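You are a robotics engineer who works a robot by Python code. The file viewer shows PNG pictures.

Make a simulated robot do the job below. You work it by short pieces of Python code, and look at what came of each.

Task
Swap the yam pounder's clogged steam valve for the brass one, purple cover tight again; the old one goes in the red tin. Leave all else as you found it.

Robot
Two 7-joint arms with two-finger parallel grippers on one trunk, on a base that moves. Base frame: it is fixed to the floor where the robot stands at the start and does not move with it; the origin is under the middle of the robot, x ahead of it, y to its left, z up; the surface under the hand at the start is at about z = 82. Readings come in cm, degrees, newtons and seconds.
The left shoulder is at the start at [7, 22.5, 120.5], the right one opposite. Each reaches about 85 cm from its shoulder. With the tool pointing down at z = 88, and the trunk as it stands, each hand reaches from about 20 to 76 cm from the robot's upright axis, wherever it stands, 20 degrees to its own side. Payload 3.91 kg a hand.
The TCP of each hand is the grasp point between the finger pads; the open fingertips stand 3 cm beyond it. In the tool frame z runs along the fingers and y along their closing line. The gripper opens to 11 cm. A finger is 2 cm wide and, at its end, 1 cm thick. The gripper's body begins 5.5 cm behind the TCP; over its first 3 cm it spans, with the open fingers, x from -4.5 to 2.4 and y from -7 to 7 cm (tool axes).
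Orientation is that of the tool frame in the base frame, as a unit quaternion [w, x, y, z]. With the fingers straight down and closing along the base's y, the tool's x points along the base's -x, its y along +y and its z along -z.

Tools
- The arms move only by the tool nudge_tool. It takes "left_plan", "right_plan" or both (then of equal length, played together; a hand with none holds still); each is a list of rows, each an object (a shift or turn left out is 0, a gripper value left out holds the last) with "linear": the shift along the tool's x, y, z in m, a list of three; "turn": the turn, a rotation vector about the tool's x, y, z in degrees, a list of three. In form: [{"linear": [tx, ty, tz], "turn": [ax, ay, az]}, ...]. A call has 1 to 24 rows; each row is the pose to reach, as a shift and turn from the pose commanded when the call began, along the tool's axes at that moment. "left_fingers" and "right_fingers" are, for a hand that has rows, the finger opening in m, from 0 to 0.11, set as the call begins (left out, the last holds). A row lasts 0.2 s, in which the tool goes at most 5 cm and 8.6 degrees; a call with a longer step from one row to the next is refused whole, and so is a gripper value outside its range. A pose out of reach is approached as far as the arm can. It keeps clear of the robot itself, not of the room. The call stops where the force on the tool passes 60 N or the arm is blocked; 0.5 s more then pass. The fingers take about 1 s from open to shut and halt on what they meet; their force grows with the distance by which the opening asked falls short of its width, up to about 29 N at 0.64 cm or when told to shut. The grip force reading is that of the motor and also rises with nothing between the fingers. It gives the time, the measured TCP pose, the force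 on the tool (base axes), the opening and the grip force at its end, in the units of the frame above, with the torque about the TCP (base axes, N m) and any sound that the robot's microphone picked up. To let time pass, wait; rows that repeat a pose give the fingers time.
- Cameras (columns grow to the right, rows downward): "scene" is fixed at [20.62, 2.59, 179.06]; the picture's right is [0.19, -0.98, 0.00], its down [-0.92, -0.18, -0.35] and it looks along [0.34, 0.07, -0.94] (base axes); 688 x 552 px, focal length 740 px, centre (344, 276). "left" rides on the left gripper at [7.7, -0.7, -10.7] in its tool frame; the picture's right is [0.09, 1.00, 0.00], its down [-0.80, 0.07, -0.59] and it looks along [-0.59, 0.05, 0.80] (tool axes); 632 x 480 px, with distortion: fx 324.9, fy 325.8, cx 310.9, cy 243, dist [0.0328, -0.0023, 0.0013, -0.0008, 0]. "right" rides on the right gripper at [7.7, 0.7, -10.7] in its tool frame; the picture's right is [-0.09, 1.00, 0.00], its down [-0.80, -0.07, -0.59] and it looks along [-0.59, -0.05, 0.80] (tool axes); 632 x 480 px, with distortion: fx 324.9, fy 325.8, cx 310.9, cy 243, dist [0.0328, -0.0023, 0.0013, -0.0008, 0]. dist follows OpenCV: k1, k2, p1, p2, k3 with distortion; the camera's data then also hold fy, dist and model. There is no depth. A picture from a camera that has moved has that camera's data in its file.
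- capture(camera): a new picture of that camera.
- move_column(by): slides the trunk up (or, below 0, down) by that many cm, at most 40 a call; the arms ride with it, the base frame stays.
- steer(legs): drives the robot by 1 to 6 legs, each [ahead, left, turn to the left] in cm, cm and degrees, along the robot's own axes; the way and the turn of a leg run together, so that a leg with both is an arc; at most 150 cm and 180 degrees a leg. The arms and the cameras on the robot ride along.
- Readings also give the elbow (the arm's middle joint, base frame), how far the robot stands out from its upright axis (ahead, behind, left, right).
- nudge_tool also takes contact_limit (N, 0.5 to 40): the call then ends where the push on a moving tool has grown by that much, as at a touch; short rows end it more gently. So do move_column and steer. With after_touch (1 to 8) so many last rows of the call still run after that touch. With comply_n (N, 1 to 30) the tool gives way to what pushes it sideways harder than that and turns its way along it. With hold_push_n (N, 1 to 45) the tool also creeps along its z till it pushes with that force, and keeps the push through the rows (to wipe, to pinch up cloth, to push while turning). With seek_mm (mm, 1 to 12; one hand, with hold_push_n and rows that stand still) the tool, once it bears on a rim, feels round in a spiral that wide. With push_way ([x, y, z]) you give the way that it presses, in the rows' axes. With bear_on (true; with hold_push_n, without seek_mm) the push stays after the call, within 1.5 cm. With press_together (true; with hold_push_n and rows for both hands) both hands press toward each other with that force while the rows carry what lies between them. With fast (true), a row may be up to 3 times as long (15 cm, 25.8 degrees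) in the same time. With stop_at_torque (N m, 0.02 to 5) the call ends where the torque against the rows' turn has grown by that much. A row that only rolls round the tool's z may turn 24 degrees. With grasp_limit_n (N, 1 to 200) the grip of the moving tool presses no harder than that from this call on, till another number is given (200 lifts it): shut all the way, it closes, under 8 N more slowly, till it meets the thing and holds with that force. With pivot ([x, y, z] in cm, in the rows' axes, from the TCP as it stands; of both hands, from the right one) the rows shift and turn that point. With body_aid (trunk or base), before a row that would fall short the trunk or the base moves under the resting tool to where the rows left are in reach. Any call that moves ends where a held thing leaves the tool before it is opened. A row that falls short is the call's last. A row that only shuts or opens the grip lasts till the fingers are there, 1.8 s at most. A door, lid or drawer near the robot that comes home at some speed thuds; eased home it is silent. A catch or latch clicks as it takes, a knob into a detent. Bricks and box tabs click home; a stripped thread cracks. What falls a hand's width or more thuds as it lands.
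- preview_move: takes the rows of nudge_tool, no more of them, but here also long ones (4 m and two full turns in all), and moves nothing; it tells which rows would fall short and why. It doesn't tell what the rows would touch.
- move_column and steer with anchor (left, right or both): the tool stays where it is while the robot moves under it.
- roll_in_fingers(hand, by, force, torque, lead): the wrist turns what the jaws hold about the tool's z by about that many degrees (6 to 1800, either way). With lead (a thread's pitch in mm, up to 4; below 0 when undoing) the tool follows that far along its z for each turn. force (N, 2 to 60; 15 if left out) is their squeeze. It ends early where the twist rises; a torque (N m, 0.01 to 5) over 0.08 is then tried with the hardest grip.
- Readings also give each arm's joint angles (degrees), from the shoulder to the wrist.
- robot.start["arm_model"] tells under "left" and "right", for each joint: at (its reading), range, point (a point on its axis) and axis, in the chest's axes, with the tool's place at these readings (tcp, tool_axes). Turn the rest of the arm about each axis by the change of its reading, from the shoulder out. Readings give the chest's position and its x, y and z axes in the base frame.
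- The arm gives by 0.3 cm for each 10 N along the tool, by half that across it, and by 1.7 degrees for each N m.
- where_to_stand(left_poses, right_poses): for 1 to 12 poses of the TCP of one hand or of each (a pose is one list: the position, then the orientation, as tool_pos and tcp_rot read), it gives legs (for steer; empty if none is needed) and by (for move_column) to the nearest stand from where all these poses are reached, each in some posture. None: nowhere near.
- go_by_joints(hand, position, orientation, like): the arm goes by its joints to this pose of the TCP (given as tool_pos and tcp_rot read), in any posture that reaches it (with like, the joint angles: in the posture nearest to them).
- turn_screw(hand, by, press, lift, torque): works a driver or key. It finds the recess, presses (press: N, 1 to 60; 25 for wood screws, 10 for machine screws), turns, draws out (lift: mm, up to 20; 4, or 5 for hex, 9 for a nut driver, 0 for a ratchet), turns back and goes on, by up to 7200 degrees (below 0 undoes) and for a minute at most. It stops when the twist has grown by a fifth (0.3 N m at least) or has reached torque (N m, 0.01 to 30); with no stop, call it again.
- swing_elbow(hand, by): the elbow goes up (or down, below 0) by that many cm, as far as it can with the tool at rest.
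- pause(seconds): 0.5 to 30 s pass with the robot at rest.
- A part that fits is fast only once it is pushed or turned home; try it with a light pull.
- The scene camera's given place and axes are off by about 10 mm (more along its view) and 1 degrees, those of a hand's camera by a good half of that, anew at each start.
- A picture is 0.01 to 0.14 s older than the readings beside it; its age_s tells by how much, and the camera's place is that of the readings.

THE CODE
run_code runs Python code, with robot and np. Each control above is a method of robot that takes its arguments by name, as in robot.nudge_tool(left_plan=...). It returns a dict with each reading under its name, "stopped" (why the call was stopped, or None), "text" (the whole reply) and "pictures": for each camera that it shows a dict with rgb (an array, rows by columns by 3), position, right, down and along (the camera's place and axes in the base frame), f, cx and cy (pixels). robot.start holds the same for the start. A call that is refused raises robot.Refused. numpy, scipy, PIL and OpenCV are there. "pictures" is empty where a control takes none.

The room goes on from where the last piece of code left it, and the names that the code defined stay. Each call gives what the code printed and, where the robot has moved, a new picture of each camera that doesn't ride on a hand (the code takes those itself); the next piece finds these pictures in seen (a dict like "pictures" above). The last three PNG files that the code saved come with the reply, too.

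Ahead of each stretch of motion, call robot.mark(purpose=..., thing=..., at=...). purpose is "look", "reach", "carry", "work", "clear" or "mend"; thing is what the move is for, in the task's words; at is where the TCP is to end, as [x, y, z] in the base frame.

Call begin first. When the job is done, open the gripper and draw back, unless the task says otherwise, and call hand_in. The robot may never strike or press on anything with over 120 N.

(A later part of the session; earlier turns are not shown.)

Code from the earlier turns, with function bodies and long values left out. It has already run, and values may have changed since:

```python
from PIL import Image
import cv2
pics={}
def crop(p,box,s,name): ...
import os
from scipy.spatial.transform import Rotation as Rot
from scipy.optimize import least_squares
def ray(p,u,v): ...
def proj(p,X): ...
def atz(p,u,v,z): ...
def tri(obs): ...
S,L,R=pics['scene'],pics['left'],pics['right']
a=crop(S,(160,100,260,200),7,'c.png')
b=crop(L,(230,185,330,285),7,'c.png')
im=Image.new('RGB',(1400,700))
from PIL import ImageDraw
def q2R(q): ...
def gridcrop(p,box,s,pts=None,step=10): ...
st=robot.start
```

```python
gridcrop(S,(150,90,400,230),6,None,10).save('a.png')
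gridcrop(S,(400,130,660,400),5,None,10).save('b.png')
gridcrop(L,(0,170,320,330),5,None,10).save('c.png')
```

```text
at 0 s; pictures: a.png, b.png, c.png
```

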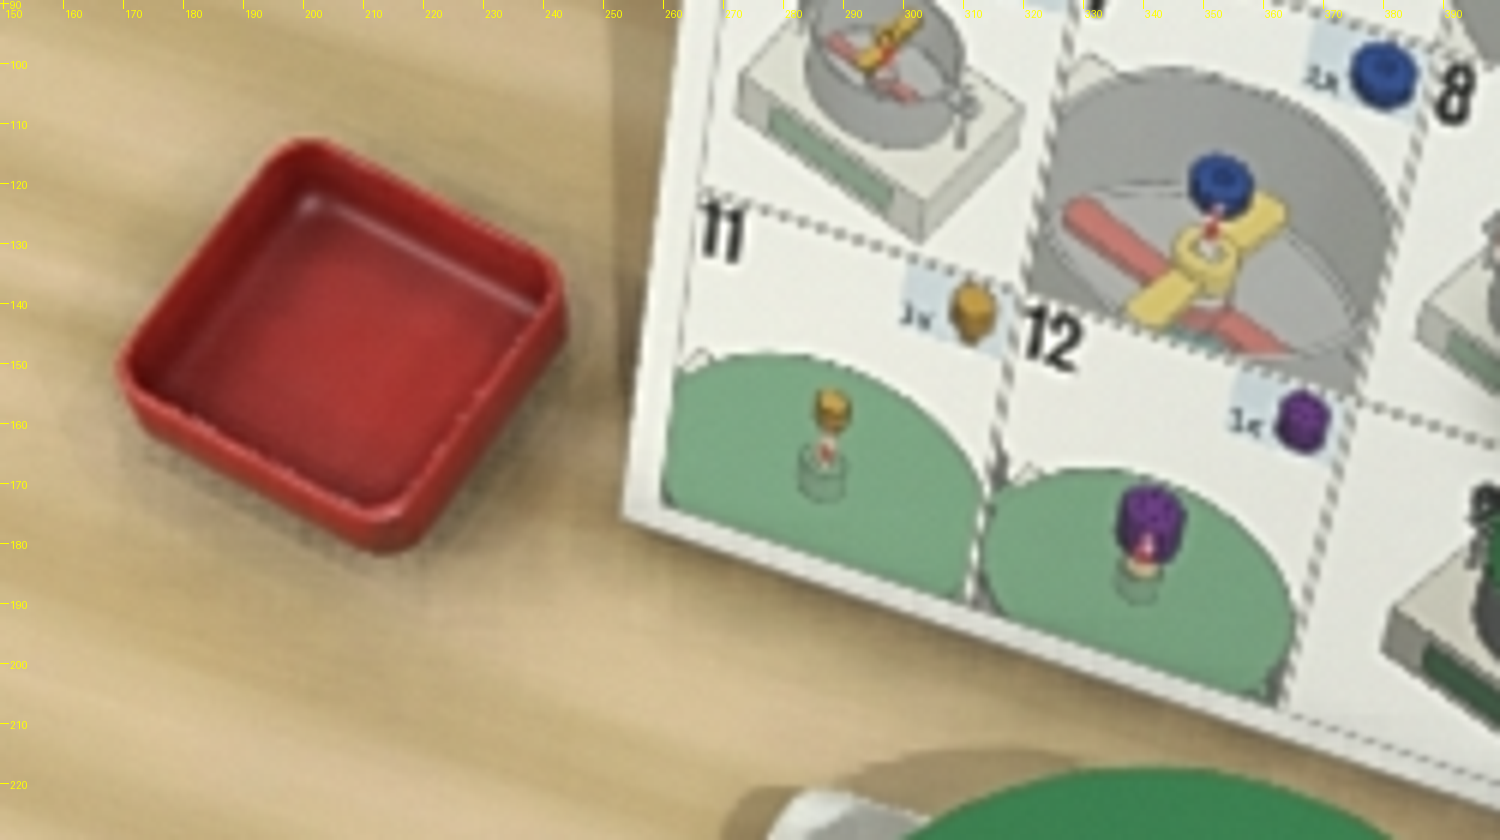

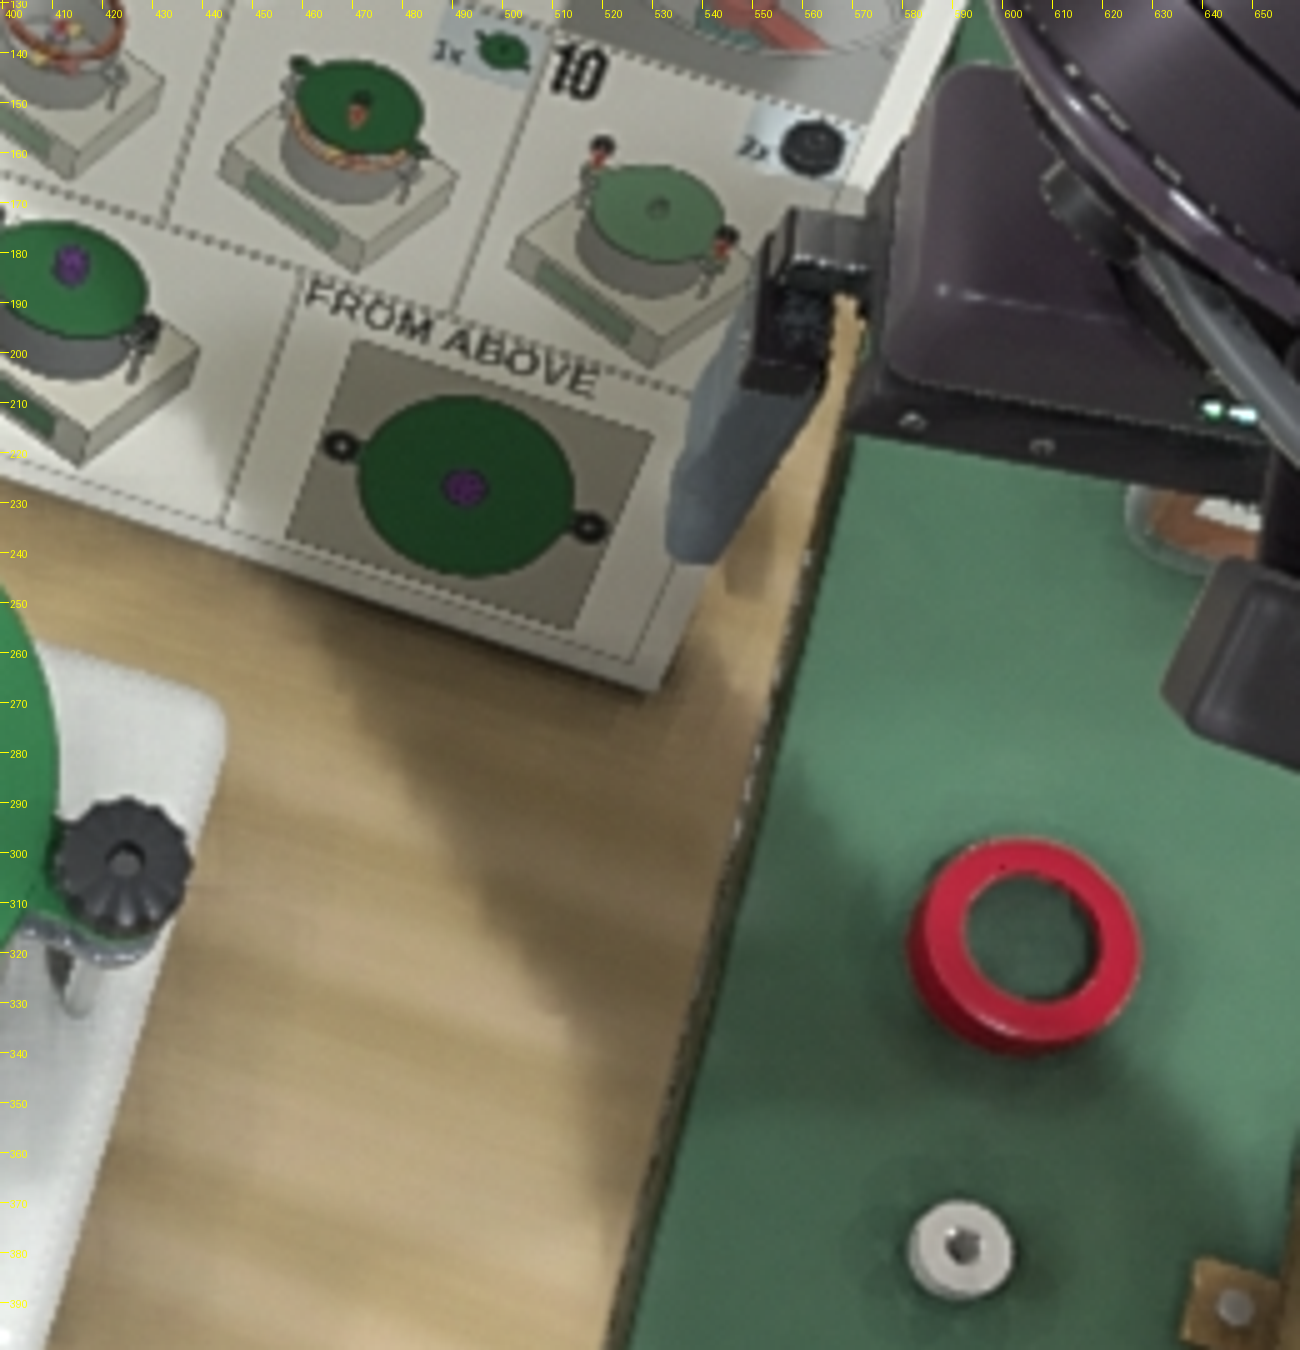

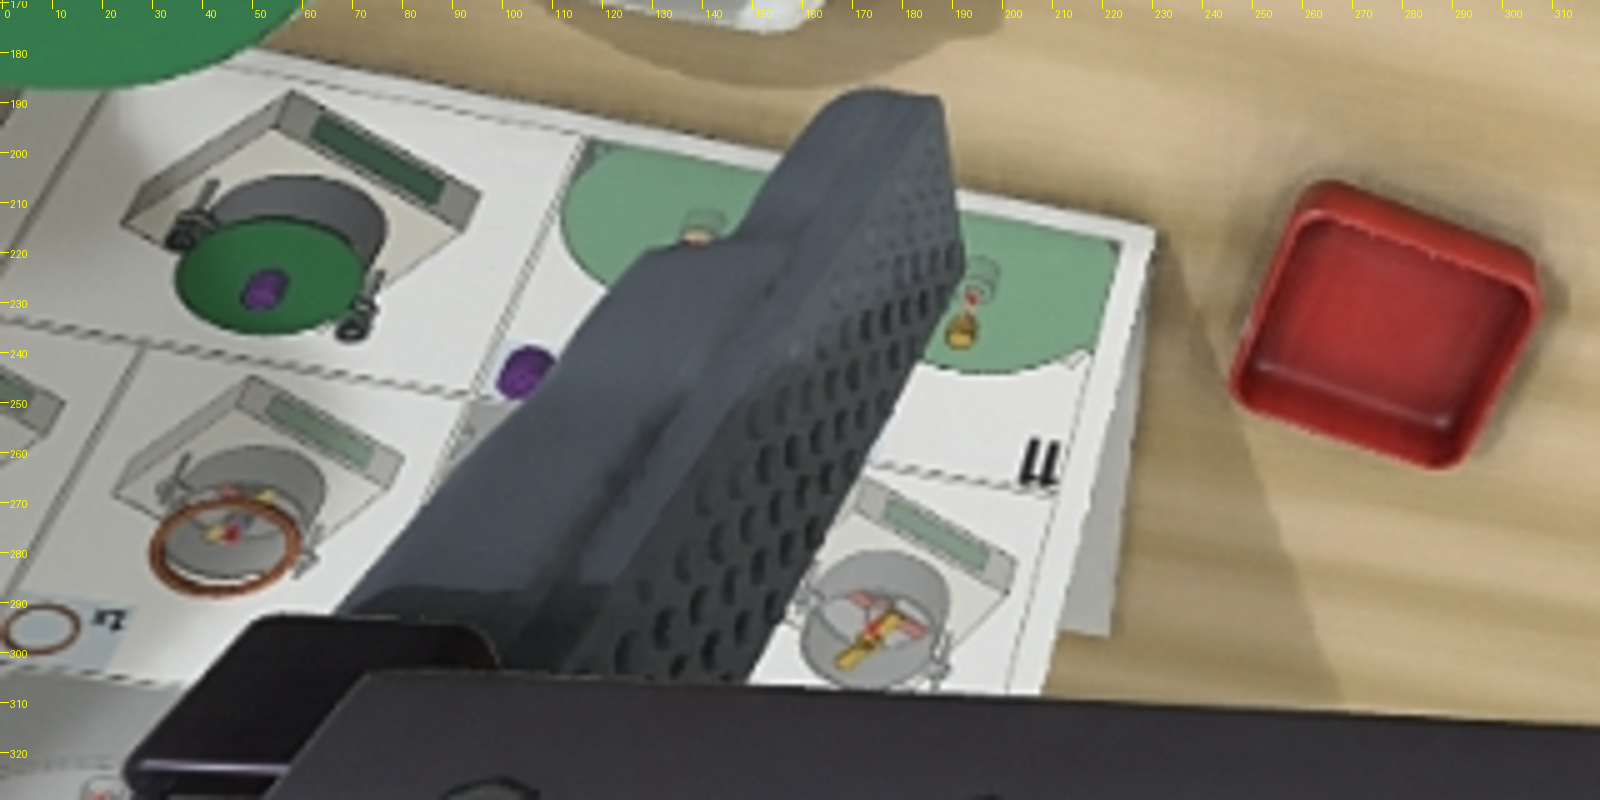

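```python
def px(b,s,x,y): return (b[0]+x/s-.5,b[1]+y/s-.5)
# views: name -> (cam, picture, tool pos, tool R)
views={'S0':('scene',S,None,None),
 'L0':('left',L,np.array(st['left_tool_pos']),q2R(st['left_tcp_rot'])),
 'R0':('right',R,np.array(st['right_tool_pos']),q2R(st['right_tcp_rot']))}
obs=[]  # (view, point, u, v, sigma)
def add(view,b,s,d,sig=0.6):
    for k,(x,y) in d.items(): obs.append((view,k,*px(b,s,x,y),sig))
add('S0',(150,90),6,dict(bcL=(622,516),v11=(832,410),vic=(973,311),pic=(1303,421),p12=(1151,520),n11=(722,233),b7=(1220,185)))
add('S0',(400,130),5,dict(bcR=(655,690),fa=(465,488),ka=(341,446),kb=(589,527),bic=(812,148),gic=(502,50),fp=(71,264),rr=(1031,934),wr=(963,1245),knobR=(125,858)))
add('S0',(230,200),6,dict(knobL=(180,298)))
add('S0',(60,155),12,dict(brass=(312,275),holder=(340,328)))
add('R0',(290,130),4,dict(bcL=(1205,161),bcR=(90,92),v11=(1111,262),vic=(1056,348),pic=(827,335),p12=(888,245),n11=(1235,359),b7=(946,477),fa=(279,207),ka=(377,213),kb=(181,202),bic=(134,539),gic=(385,552)))
add('R0',(0.5,0.5),1,dict(rr=(231,121),wr=(223,43)),1.2)
add('R0',(440,0),6,dict(knobR=(381,226)))
add('L0',(0,170),5,dict(bcL=(1156,230),v11=(961,332),pic=(527,372),n11=(1040,462),fp=(265,290)))
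add('L0',(0,0),6,dict(knobL=(481,776)))
add('L0',(348,163),12,dict(brass=(385,420),holder=(372,372)))
add('S0',(160,100),7,dict(tin=(328,312)),1.2); add('L0',(230,185),7,dict(tin=(328,368)),1.2)
fing={'left':[((1,-5.5),(187.5,189)),((-1,-5.5),(192,224)),((1,5.5),(418.5,206)),((-1,5.5),(409,238))],
      'right':[((1,-5.5),(176.5,188)),((-1,-5.5),(189,220)),((1,5.5),(418.5,168.5)),((-1,5.5),(414,205))]}
def corr(p,c):
    # c: shift in camera axes (cm), rotation in camera axes (rad)
    A=np.stack([p['right'],p['down'],p['along']],1)
    U,_,Vt=np.linalg.svd(A);A=U@Vt
    A2=A@Rot.from_rotvec(c[3:6]).as_matrix()
    q=dict(p);q['position']=np.array(p['position'])+A@c[:3];q['right'],q['down'],q['along']=A2.T
    return q
cams=['scene','left','right']
CAL={c:np.zeros(6) for c in cams}
samez=[('knobL','knobR',0.05),('bcL','bcR',0.1)]
extra=[]
def BA(verbose=True):
    global PT,FW
    names=sorted({o[1] for o in obs if sum(1 for x in obs if x[1]==o[1])>1})
    X0=[tri([(corr(views[o[0]][1],CAL[views[o[0]][0]]),o[2],o[3]) for o in obs if o[1]==n])[0] for n in names]
    x0=np.concatenate([CAL[c] for c in cams]+[[0.95,3.0]]+X0)
    def res(x,lab=None):
        C={c:x[6*i:6*i+6] for i,c in enumerate(cams)};w,tz=x[18:20];P=dict(zip(names,x[20:].reshape(-1,3)))
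        V={k:corr(v[1],C[v[0]]) for k,v in views.items()}
        r=[]
        for o in obs:
            if o[1] in P:
                e=(proj(V[o[0]],P[o[1]])[0]-o[2:4]); r+=list(e/o[4])
                if lab is not None: lab.append((o[0],o[1],e.round(1)))
        for h,vn in(('left','L0'),('right','R0')):
            for (fx,fy),uv in fing[h]:
                e=proj(V[vn],views[vn][2]+views[vn][3]@np.array([fx*w,fy,tz]))[0]-uv; r+=list(e/1.2)
                if lab is not None: lab.append((vn,'fing',e.round(1)))
        r+=list(C['scene']/np.array([.7,.7,1.2,.012,.012,.012]))
        for h in('left','right'): r+=list(C[h]/np.array([.4,.4,.6,.008,.008,.008]))
        r+=[(w-.95)/.1,(tz-3)/.15]
        for a,b,s in samez: r.append((P[a][2]-P[b][2])/s)
        for f in extra: r+=list(f(P,V))
        return np.array(r)
    s=least_squares(res,x0,loss='soft_l1',f_scale=2)
    x=s.x
    for i,c in enumerate(cams): CAL[c]=x[6*i:6*i+6]
    PT=dict(zip(names,x[20:].reshape(-1,3)));FW=x[18:20]
    cov=np.linalg.inv(s.jac.T@s.jac); sd=np.sqrt(np.diag(cov))
    if verbose:
        print('cost',s.cost,'finger',FW)
        for c in cams: print(c,CAL[c][:3].round(2),np.degrees(CAL[c][3:]).round(2))
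        for i,n in enumerate(names): print(n,PT[n].round(2),sd[20+3*i:23+3*i].round(2))
        lab=[];res(x,lab);print([l for l in lab if np.abs(l[2]).max()>1.2])
BA()
Sc=corr(S,CAL['scene'])
mid=(PT['knobL']+PT['knobR'])/2;print('mid',mid)
for z in [99,100,101,102,103]: print(z,atz(Sc,230+669/6-.5,200+407/6-.5,z))
```

```text
cost 7.317623847634684 finger [0.92803686 2.97972225]
scene [ 0.32 -0.19  0.69] [ 0.41  0.41 -0.47]
left [ 0.22 -0.31 -0.21] [0.59 0.39 0.37]
right [0.3  0.2  0.33] [-0.38  0.46 -0.11]
b7 [74.86 11.12 93.81] [0.31 0.18 0.41]
bcL [70.08 24.86 82.13] [0.35 0.23 0.56]
bcR [ 63.72 -16.67  82.13] [0.31 0.25 0.56]
bic [ 72.57 -16.04  97.04] [0.39 0.17 0.51]
brass [63.96 47.88 83.92] [0.69 0.55 1.43]
fa [ 66.96 -10.15  85.99] [0.35 0.19 0.61]
fp [70.16  1.62 88.6 ] [0.34 0.18 0.51]
gic [73.86 -8.05 96.97] [0.32 0.15 0.4 ]
holder [63.92 47.93 82.66] [0.7  0.56 1.47]
ka [67.55 -6.64 85.93] [0.33 0.18 0.56]
kb [ 66.48 -13.64  85.97] [0.39 0.2  0.71]
knobL [ 51.49  17.52 100.75] [0.12 0.15 0.21]
knobR [ 49.15  -1.89 100.75] [0.11 0.1  0.21]
n11 [73.97 22.63 89.51] [0.33 0.2  0.46]
p12 [70.42 11.76 86.04] [0.33 0.2  0.5 ]
pic [71.83  8.5  89.43] [0.3  0.18 0.43]
rr [ 57.52 -26.7   85.01] [0.6  0.53 1.61]
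tin [72.95 32.48 83.46] [0.59 0.3  0.92]
v11 [71.68 19.68 86.27] [0.33 0.21 0.48]
vic [73.11 16.52 89.39] [0.33 0.21 0.47]
wr [ 49.15 -26.    83.6 ] [0.25 0.3  0.79]
[]
mid [ 50.32136836   7.81638264 100.75425127]
99 [51.89314827  8.12190864 99.        ]
100 [ 51.50559315   8.04929951 100.        ]
101 [ 51.11803804   7.97669038 101.        ]
102 [ 50.73048292   7.90408125 102.        ]
103 [ 50.34292781   7.83147212 103.        ]
at 0 s; pictures: none, as the robot has not moved
```

```python
from scipy.spatial.transform import Slerp
from scipy.interpolate import splprep, splev
def Rd(yaw): return Rot.from_euler('z',yaw,degrees=True).as_matrix()@np.diag([-1.,1,-1])
last=dict(robot.start)
def upd(r):
    global last
    last=r; return r
def pose(h,r=None):
    r=r or last
    return np.array(r[h+'_tool_pos'],float),q2R(r[h+'_tcp_rot'])
def rows_to(h,pts,R1=None,n=None,vmax=4.0,wmax=7.5,start=None,rot_end=1.0,smooth=True):
    p0,R0=start if start is not None else pose(h)
    if R1 is None: R1=R0
    P=np.vstack([p0]+[np.array(p,float) for p in pts])
    # rounded corners (Chaikin), ends kept
    if smooth and len(P)>2:
        for _ in range(4):
            Q=[P[0]]
            for i in range(len(P)-1):
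                a,b=P[i],P[i+1]
                if i>0: Q.append(.75*a+.25*b)
                if i<len(P)-2: Q.append(.25*a+.75*b)
            Q.append(P[-1]);P=np.array(Q)
    d=np.r_[0,np.cumsum(np.linalg.norm(np.diff(P,axis=0),axis=1))]
    rv=Rot.from_matrix(R0.T@R1).as_rotvec(degrees=True)
    def prof(n):
        t=np.linspace(0,1,2001);v=np.minimum(1,np.minimum(t,1-t)/.25);v=.5-.5*np.cos(np.pi*v)+.08
        s=np.r_[0,np.cumsum((v[1:]+v[:-1])/2)];s/=s[-1];return np.interp(np.arange(1,n+1)/n,t,s)
    if n is None:
        for n in range(2,25):
            s=prof(n);ds=np.diff(np.r_[0,s]).max()
            if ds*d[-1]<=vmax and ds*np.linalg.norm(rv)/rot_end<=wmax: break
    s=prof(n);rows=[]
    for si in s:
        p=np.array([np.interp(si*d[-1],d,P[:,k]) for k in range(3)])
        rows.append({'linear':(R0.T@(p-p0)/100).tolist(),'turn':(rv*min(1,si/rot_end)).tolist()})
    return rows
def show(r,hs=('left','right')):
    print('stopped:',r['stopped'],'t',r['time'])
    for h in hs:
        M=q2R(r[h+'_tcp_rot'])
        print(h,r[h+'_tool_pos'],'yaw %.1f'%np.degrees(np.arctan2(-M[1,0],-M[0,0])),'z',M[:,2].round(3),'F',r[h+'_ft_force'],'M',r[h+'_moment'],'gap',r[h+'_finger_gap'],'grip',r[h+'_grip_force'],'q',r[h+'_joint angles'])
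def snap(h,name):
    r=robot.capture(camera=h);p=r['pictures'][h]
    if h=='scene': views[name]=(h,p,None,None)
    else: views[name]=(h,p,*pose(h))
    return p
rows=rows_to('right',[[50.5,4,117],[50.3,7.8,110.5]],Rd(40))
print(len(rows)); print(robot.preview_move(right_plan=rows)['text'])
robot.mark(purpose='reach',thing='purple cover',at=[50.3,7.8,110.5])
r=upd(robot.nudge_tool(right_plan=rows,right_fingers=0.06)); show(r)
p=snap('right','R1'); Image.fromarray(p['rgb']).resize((1264,960),Image.BICUBIC).save('a.png')
```

```text
9
every row is in reach
stopped: None t 3.1
left [50.02, 35.64, 117.12] yaw -0.0 z [-0.002 -0.002 -1.   ] F [0.0, 0.3, -0.3] M [-0.01, 0.04, 0.0] gap 11.01 grip 0.1 q [-25.7, 146.3, 26.4, 85.3, -80.6, 49.5, 116.2]
right [50.25, 7.67, 110.55] yaw 40.0 z [ 0.001 -0.002 -1.   ] F [-0.8, 0.6, 0.4] M [0.02, -0.01, 0.0] gap 5.93 grip 0.0 q [134.1, -10.8, -123.6, 71.3, -63.5, 53.8, 131.7]
at 3 s; pictures: scene, a.png
```

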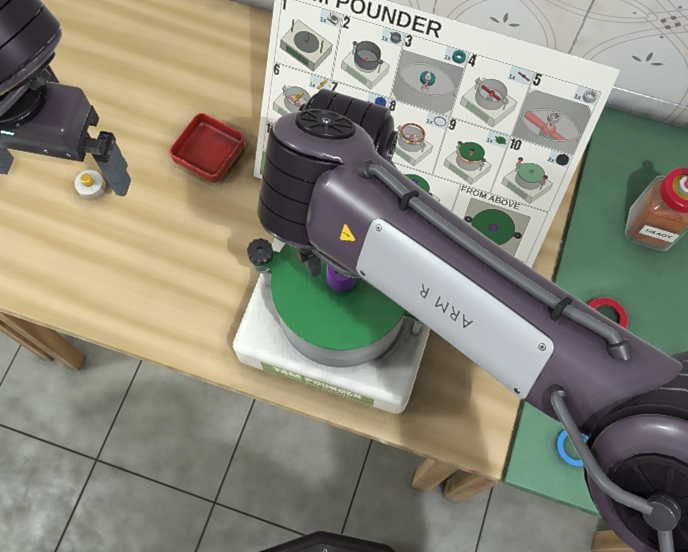

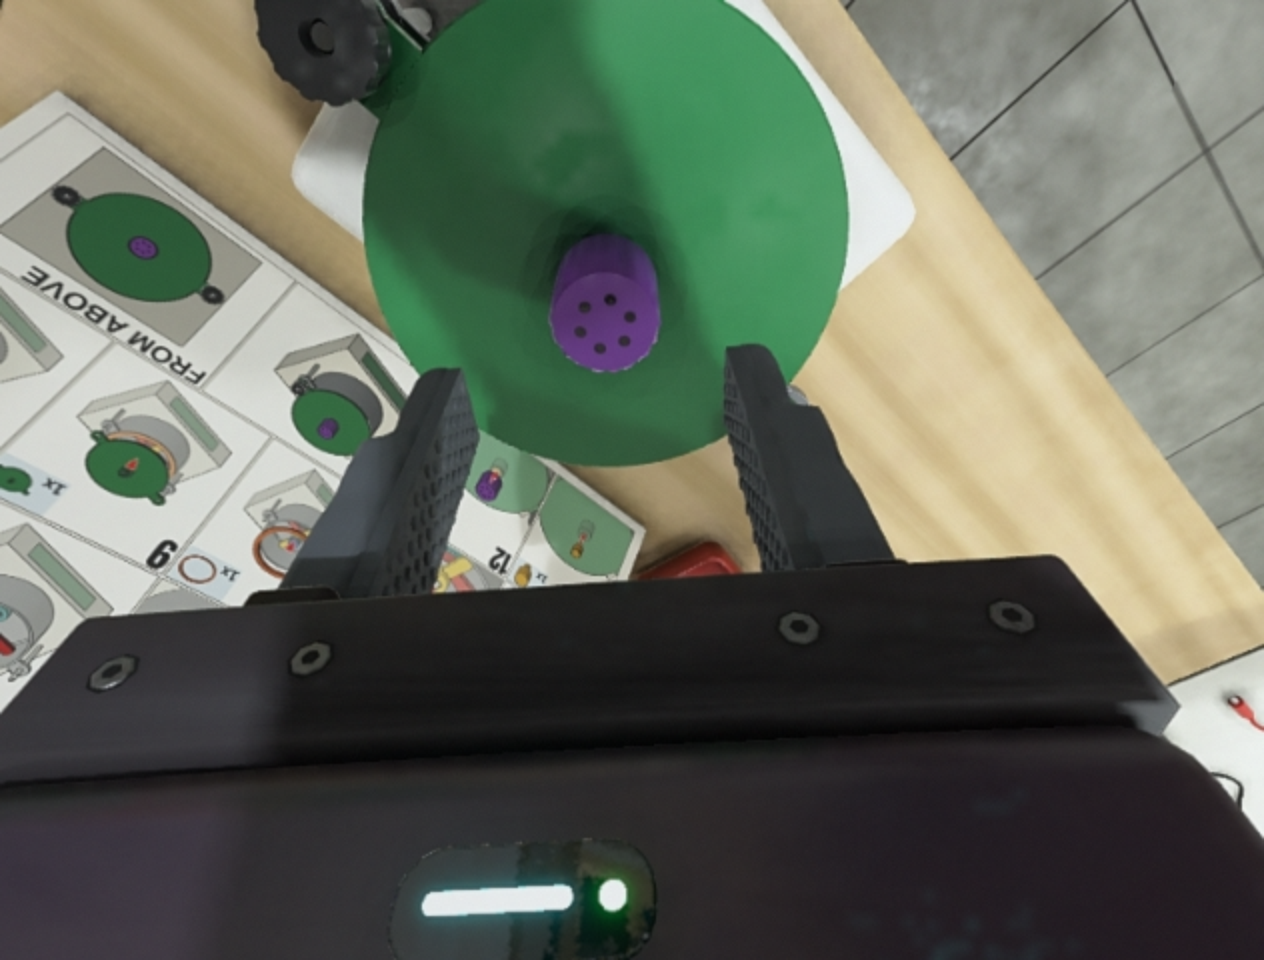

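```python
add('R1',(0,0),2,dict(knobR=(315,35),bcR=(59,92),fa=(142,247),kb=(65,195),ka=(212,295),fp=(327,428),p12=(489,485),v11=(578,549),bcL=(646,526),vic=(524,574)))
H=np.array([(610,299.5),(630,317),(624.5,341),(600,348.5),(580,331.5),(585,307)]);c=H.mean(0)
add('R1',(0,0),2,dict(cov=c),0.4)
H=np.array([(661,369),(701,381),(711,419),(679,445),(638,432),(629,394)]);c=H.mean(0)
add('S0',(230,200),6,dict(cov=c),0.3)
BA()
p=corr(views['R1'][1],CAL['right'])
def circ(c,r,n=48):
    a=np.linspace(0,2*np.pi,n,endpoint=False);return np.array(c)+r*np.c_[np.cos(a),np.sin(a),0*a]
cv_=PT['cov']
pts=np.vstack([proj(p,circ(cv_,1.62,24)),proj(p,circ(cv_-[0,0,3.3],1.62,24))])
gridcrop(p,(250,95,360,205),9,pts).save('a.png')
# lid circle fit from silhouette
def lidpts(p,box):
    a=p['rgb'].astype(int);m=((a[...,1]-a[...,0]>25)&(a[...,1]-a[...,2]>12)).astype(np.uint8)
    n,lb,stt,_=cv2.connectedComponentsWithStats(m);k=lb[box[1],box[0]]
    cs,_=cv2.findContours((lb==k).astype(np.uint8),cv2.RETR_EXTERNAL,cv2.CHAIN_APPROX_NONE)
    return max(cs,key=len)[:,0,:].astype(float)
E=[(corr(S,CAL['scene']),lidpts(S,(340,320))),(p,lidpts(views['R1'][1],(370,80))),(corr(R,CAL['right']),lidpts(R,(560,90))),(corr(L,CAL['left']),lidpts(L,(20,150)))]
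def f(x):
    r=[]
    for pp,e in E:
        for u,v in e[::4]:
            if u<2 or v<2 or u>629: continue
            X=atz(pp,u,v,x[2]); r.append(np.linalg.norm(X[:2]-x[:2])-x[3])
    return np.array(r)
s=least_squares(f,[50.3,7.8,99,8],loss='cauchy',f_scale=.05);print('lid',s.x)
```

```text
cost 12.088156431404169 finger [0.93007826 2.96407636]
scene [0.18 0.08 0.62] [ 0.69  0.55 -0.54]
left [ 0.17 -0.38 -0.23] [0.28 0.56 0.29]
right [0.36 0.08 0.31] [-0.83  0.25 -0.1 ]
b7 [75.19 11.11 93.75] [0.21 0.14 0.26]
bcL [70.52 24.91 81.81] [0.2  0.17 0.24]
bcR [ 64.2  -16.81  81.8 ] [0.17 0.11 0.24]
bic [ 72.93 -16.15  96.96] [0.34 0.1  0.45]
brass [64.53 48.23 83.18] [0.48 0.39 0.96]
cov [ 50.42   7.78 103.19] [0.19 0.11 0.52]
fa [ 67.29 -10.25  85.96] [0.19 0.09 0.26]
fp [70.56  1.53 88.43] [0.24 0.1  0.3 ]
gic [74.17 -8.12 96.95] [0.26 0.09 0.33]
holder [64.5  48.28 81.89] [0.48 0.4  0.99]
ka [67.89 -6.72 85.9 ] [0.19 0.09 0.27]
kb [ 66.77 -13.75  85.99] [0.19 0.1  0.25]
knobL [ 51.64  17.52 100.71] [0.08 0.1  0.17]
knobR [ 49.28  -1.93 100.71] [0.06 0.04 0.17]
n11 [74.36 22.66 89.37] [0.19 0.15 0.22]
p12 [70.81 11.75 85.87] [0.21 0.13 0.27]
pic [72.19  8.48 89.33] [0.19 0.12 0.23]
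rr [ 57.61 -26.69  85.5 ] [0.59 0.48 1.59]
tin [73.42 32.58 83.16] [0.49 0.24 0.75]
v11 [72.07 19.71 86.1 ] [0.19 0.14 0.23]
vic [73.49 16.52 89.29] [0.21 0.14 0.25]
wr [ 49.35 -26.05  83.8 ] [0.21 0.23 0.77]
[('R0', 'fing', array([0.3, 1.3]))]
lid [50.51606685  7.80825682 98.56837234  8.11444949]
at 3 s; pictures: a.png
```

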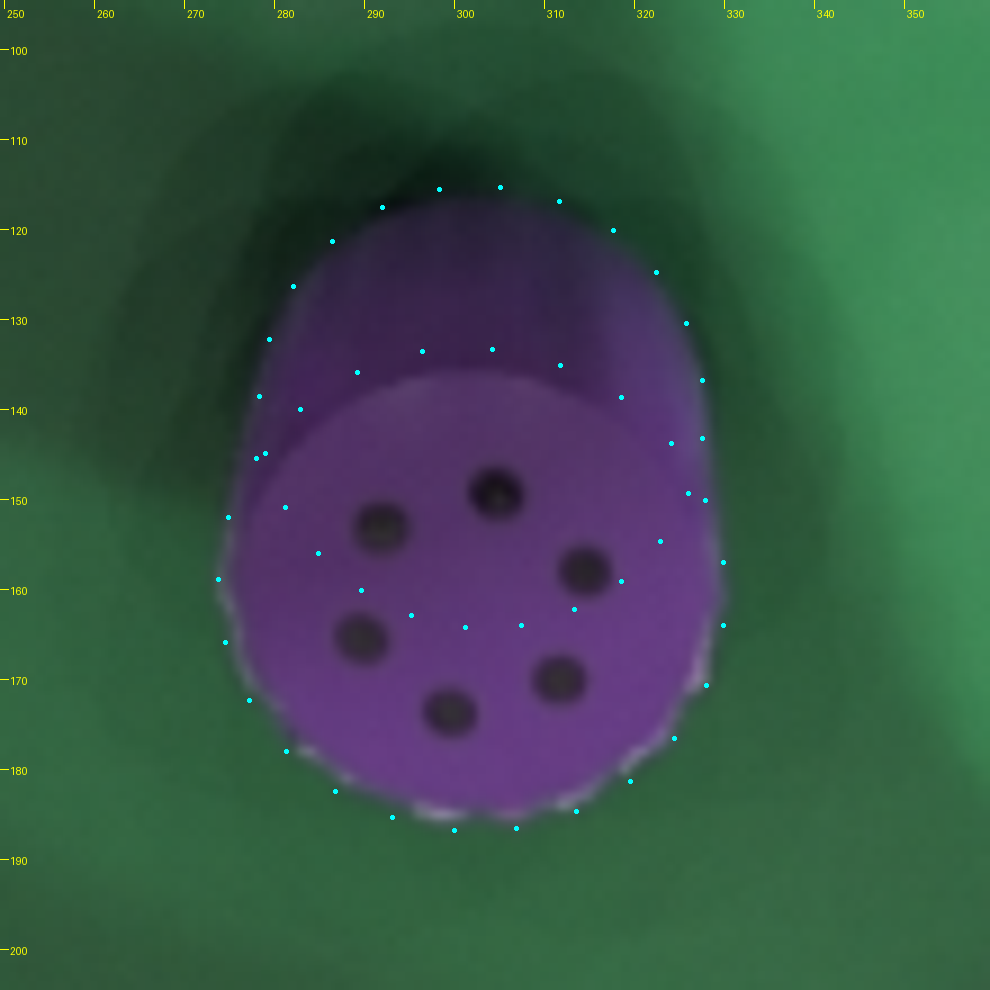

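```python
robot.mark(purpose='reach',thing='purple cover',at=[50.47,7.8,103.6])
r=upd(robot.nudge_tool(right_plan=rows_to('right',[[50.47,7.8,103.6]],Rd(40),vmax=2.2),right_fingers=0.045)); show(r,['right'])
p=snap('right','R2'); pc=corr(p,CAL['right'])
pts=np.vstack([proj(pc,circ([50.47,7.8,103],1.58,24)),proj(pc,circ([50.47,7.8,99.7],1.58,24))])
gridcrop(p,(200,120,400,310),6,pts).save('a.png')
```

```text
stopped: None t 4.4
right [50.35, 7.65, 103.6] yaw 40.2 z [-0.003  0.003 -1.   ] F [-0.4, -0.3, -0.6] M [0.0, 0.02, 0.0] gap 4.46 grip 0.0 q [125.6, -9.3, -122.8, 74.5, -60.8, 43.8, 135.0]
at 4 s; pictures: scene, a.png
```

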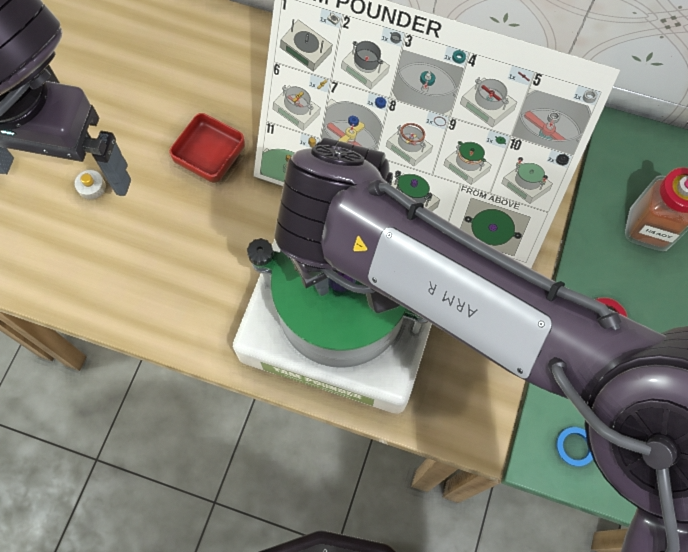

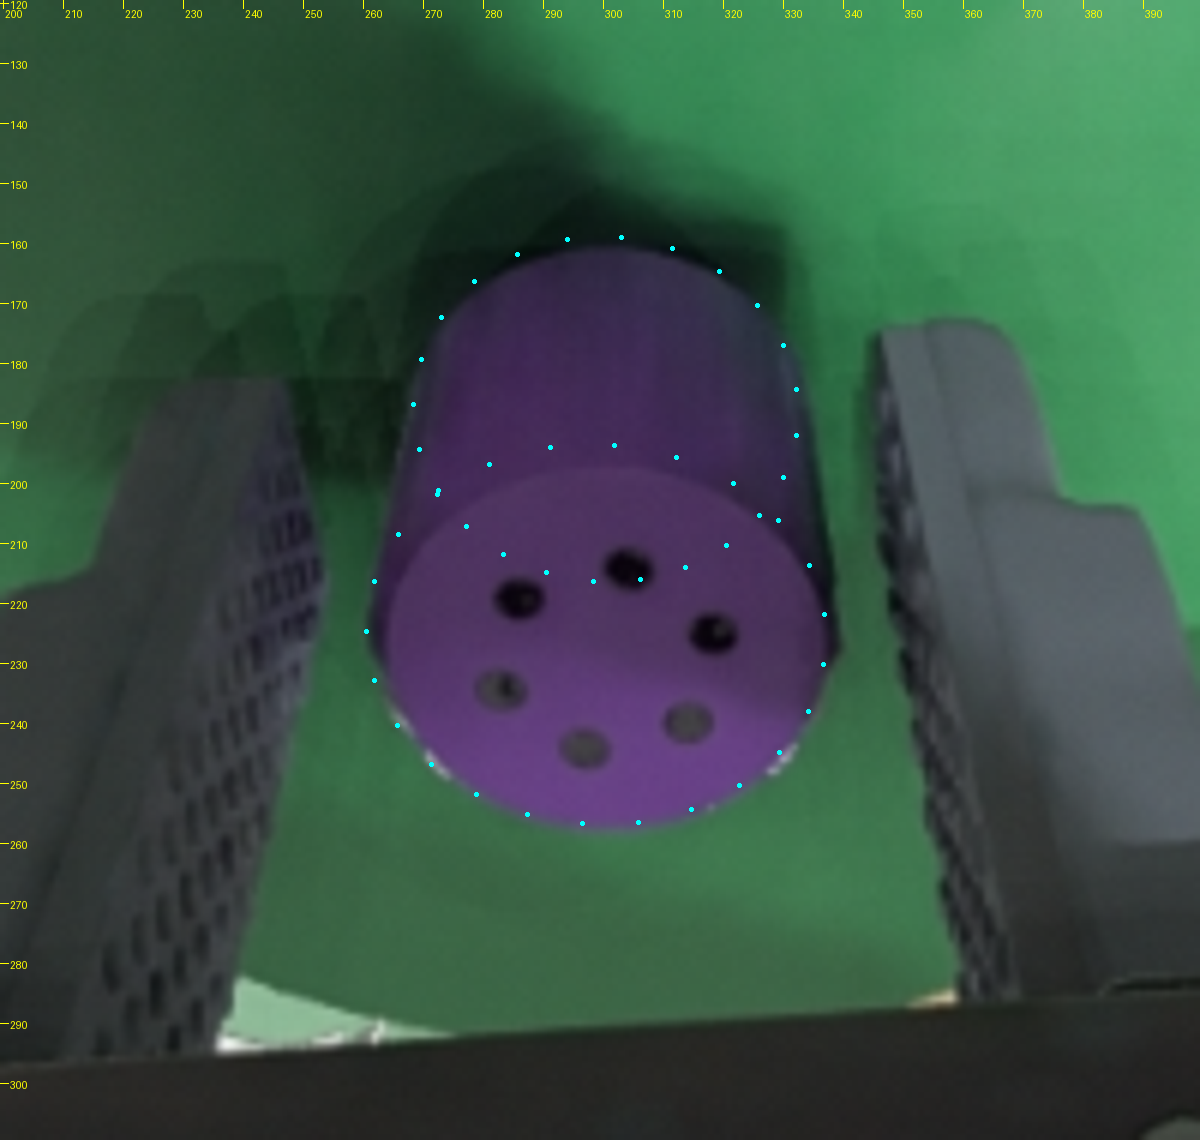

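```python
def hexc(H):
    # centre as intersection of the three diagonals
    H=np.array(H,float);A=[];b=[]
    for i in range(3):
        d=H[i+3]-H[i];n=np.array([-d[1],d[0]])/np.linalg.norm(d);A.append(n);b.append(n@H[i])
    return np.linalg.lstsq(np.array(A),np.array(b),rcond=None)[0]
obs[:]=[o for o in obs if not(o[0]=='R1' and o[1]=='cov')]
H1=[(496,494),(585,571),(560,680),(450,712),(361,639),(381,528)]
H2=[(629,568),(713,634),(688,722),(585,749),(501,690),(519,599)]
add('R1',(250,95),9,dict(cov=hexc(H1)),0.5); add('R2',(200,120),6,dict(cov=hexc(H2)),0.8)
extra.append(lambda P,V:((P['cov']-(P['knobL']+P['knobR'])/2)[:2]/0.06))
BA(False); print(PT['cov'],PT['knobL'],PT['knobR'],CAL['right'])
T,M=pose('right'); print('cover in tool',M.T@(PT['cov']-T))
print(robot.start['text'][:50]); print(last['text'])
```

```text
[ 50.42944183   7.80754591 103.1967426 ] [ 51.62752814  17.53995643 100.73309623] [ 49.27938417  -1.92588899 100.7316483 ] [ 0.34892127  0.07893324  0.29958917 -0.01474978  0.00516233 -0.00189002]
cover in tool [-0.16261762  0.06714982  0.4034782 ]
time: 0.0
left_tool_pos: [50.02, 35.6, 117.09]
lef
time: 4.4
left_tool_pos: [50.04, 35.64, 117.11]
left_tcp_rot: [-0.001, 0.0, 1.0, -0.001]
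left_ft_force: [0.3, -0.1, 0.3]
left_moment: [0.0, 0.0, 0.0]
left_finger_gap: 11.01
left_grip_force: 0.1
left_joint angles: [-25.7, 146.3, 26.4, 85.4, -80.6, 49.5, 116.3]
left_elbow: [19.69, 38.39, 142.69]
right_tool_pos: [50.35, 7.65, 103.6]
right_tcp_rot: [-0.001, -0.344, 0.939, 0.002]
right_ft_force: [-0.4, -0.3, -0.6]
right_moment: [0.0, 0.02, 0.0]
right_finger_gap: 4.46
right_grip_force: 0.0
right_joint angles: [125.6, -9.3, -122.8, 74.5, -60.8, 43.8, 135.0]
right_elbow: [31.44, -16.02, 136.8]
right joints allow a turn about the tool's z of: [50.0, -80.0]
trunk travel left (down, up): [-70.0, 24.0]
robot x, y, heading: [0.13, -0.12, -0.1]
stands out: [55.8, 26.5, 46.4, 28.6]
chest position: [0.49, 0.13, 120.59]
chest axes: [[1.0, 0.0, -0.0044], [0.0, 1.0, -0.0018], [0.0044, 0.0018, 1.0]]
at 4 s; pictures: none, as the robot has not moved
```

```python
robot.mark(purpose='reach',thing='purple cover',at=[50.44,7.8,103.6])
r=upd(robot.nudge_tool(right_plan=rows_to('right',[[50.44,7.8,103.6]],Rd(40),n=2),right_fingers=0.036)); show(r,['right'])
robot.mark(purpose='work',thing='purple cover',at=[50.44,7.8,103.9])
r=upd(robot.roll_in_fingers(hand='right',by=-360,force=25,torque=0.8,lead=-2.0)); print(r['text']); show(r,['right'])
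p=snap('right','R3'); pc=corr(p,CAL['right'])
pts=np.vstack([proj(pc,circ([50.44,7.8,103.1],1.58,24)),proj(pc,circ([50.44,7.8,99.7],1.58,24))])
gridcrop(p,(200,120,400,310),6,pts).save('a.png')
```

```text
stopped: None t 5.4
right [50.33, 7.85, 103.54] yaw 39.7 z [ 0.001  0.003 -1.   ] F [-0.7, 0.8, 0.0] M [0.0, -0.01, 0.0] gap 3.56 grip 0.1 q [125.6, -9.6, -122.7, 74.1, -61.1, 43.8, 135.2]
time: 60.6
left_tool_pos: [50.03, 35.64, 117.11]
left_tcp_rot: [-0.001, 0.0, 1.0, -0.001]
left_ft_force: [-0.1, -0.1, -0.4]
left_mean force: [-0.23, -0.14, 0.04]
left_moment: [-0.01, -0.01, -0.01]
left_finger_gap: 11.01
left_grip_force: 0.2
left_joint angles: [-25.7, 146.3, 26.4, 85.4, -80.5, 49.4, 116.3]
left_elbow: [19.61, 38.46, 142.7]
right_tool_pos: [50.15, 7.95, 103.95]
right_tcp_rot: [0.0, 0.758, -0.653, 0.0]
right_ft_force: [-0.3, 0.2, 0.0]
right_mean force: [0.23, 0.05, -0.1]
right_moment: [0.01, -0.01, 0.03]
right_finger_gap: 4.85
right_grip_force: 0.1
right_joint angles: [118.1, -7.5, -111.7, 69.6, -76.0, 34.6, 67.5]
right_elbow: [33.36, -16.84, 133.74]
trunk travel left (down, up): [-70.0, 24.0]
robot x, y, heading: [0.13, -0.12, -0.1]
stands out: [56.0, 26.5, 46.4, 28.5]
chest position: [0.48, 0.13, 120.62]
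chest axes: [[1.0, 0.0, -0.0043], [0.0, 1.0, -0.0018], [0.0043, 0.0018, 1.0]]
fingers rolled: -360.0
strokes: 6
stopped: None t 60.6
right [50.15, 7.95, 103.95] yaw 98.5 z [ 0. -0. -1.] F [-0.3, 0.2, 0.0] M [0.01, -0.01, 0.03] gap 4.85 grip 0.1 q [118.1, -7.5, -111.7, 69.6, -76.0, 34.6, 67.5]
at 61 s; pictures: scene, a.png
```

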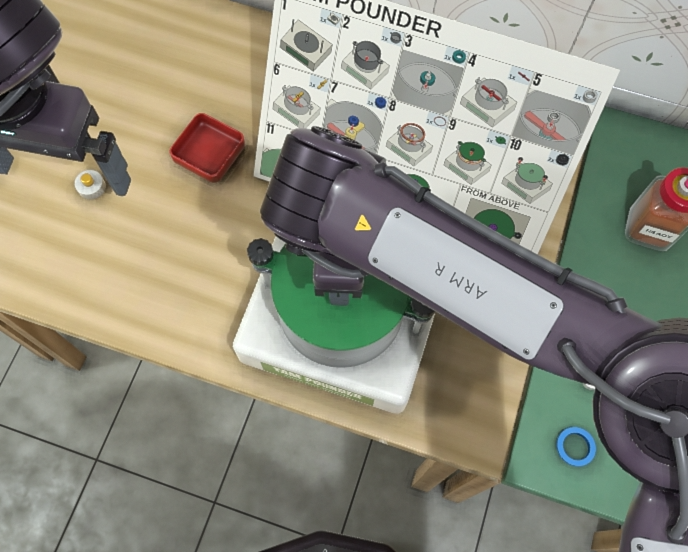

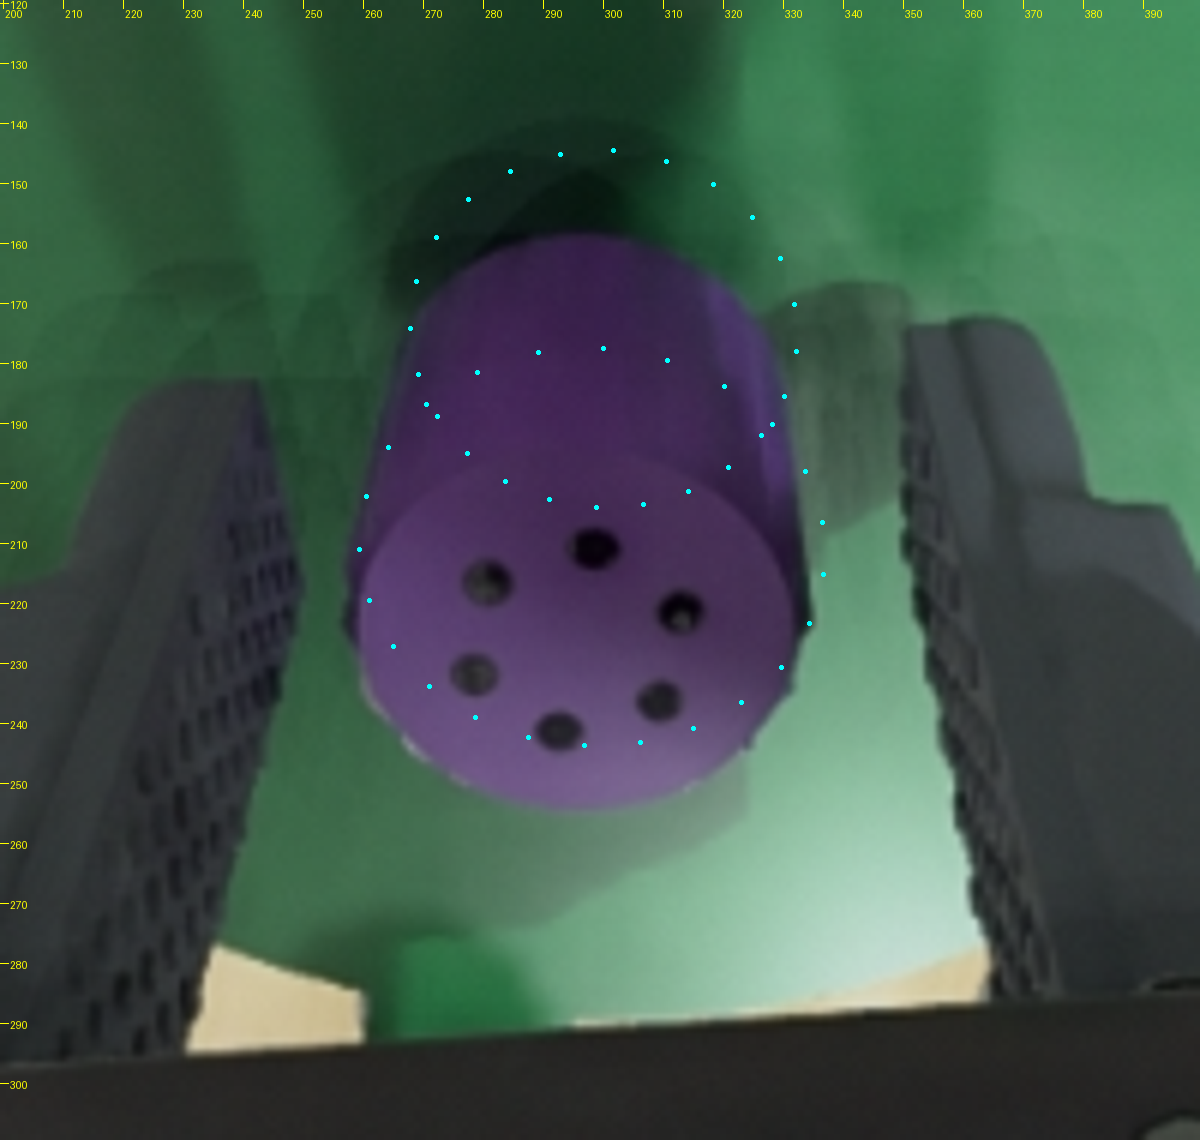

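```python
H3=[(594,548),(681,612),(659,701),(559,731),(474,675),(488,582)]
def fithex(vn,H,b,s,r=None,z=None):
    pc=corr(views[vn][1],CAL[views[vn][0]]);uv=np.array([px(b,s,*h) for h in H])
    def f(x):
        a=x[3]-np.arange(6)*np.pi/3;rr=r if r else x[4];zz=z if z else x[2]
        P=np.c_[x[0]+rr*np.cos(a),x[1]+rr*np.sin(a),zz+0*a];return (proj(pc,P)-uv).ravel()
    best=min((least_squares(f,[50.4,7.8,103,a0,.8]) for a0 in np.arange(6)),key=lambda s:s.cost)
    return best.x.round(3),round(np.degrees(best.x[3])%60,1),round(best.cost,2)
print(fithex('R1',H1,(250,95),9,z=103.1)); x=fithex('R2',H2,(200,120),6,z=103.1);print(x)
print(fithex('R3',H3,(200,120),6,r=x[0][4]))
Image.fromarray(views['R3'][1]['rgb']).resize((1264,960),Image.BICUBIC).save('a.png')
d=np.abs(seen['scene']['rgb'].astype(int)-S['rgb']).sum(2).clip(0,255).astype(np.uint8); Image.fromarray(d).resize((1376,1104)).save('b.png')
```

```text
(array([ 5.04740e+01,  7.81000e+00, -2.77045e+03,  4.03000e-01,
       -7.61000e-01]), np.float64(23.1), np.float64(0.02))
(array([ 5.047700e+01,  7.874000e+00,  2.286804e+03,  4.000000e-01,
       -7.710000e-01]), np.float64(22.9), np.float64(0.02))
(array([ 50.53 ,   8.386, 103.232,   1.451,   0.8  ]), np.float64(23.2), np.float64(0.11))
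at 61 s; pictures: a.png, b.png
```

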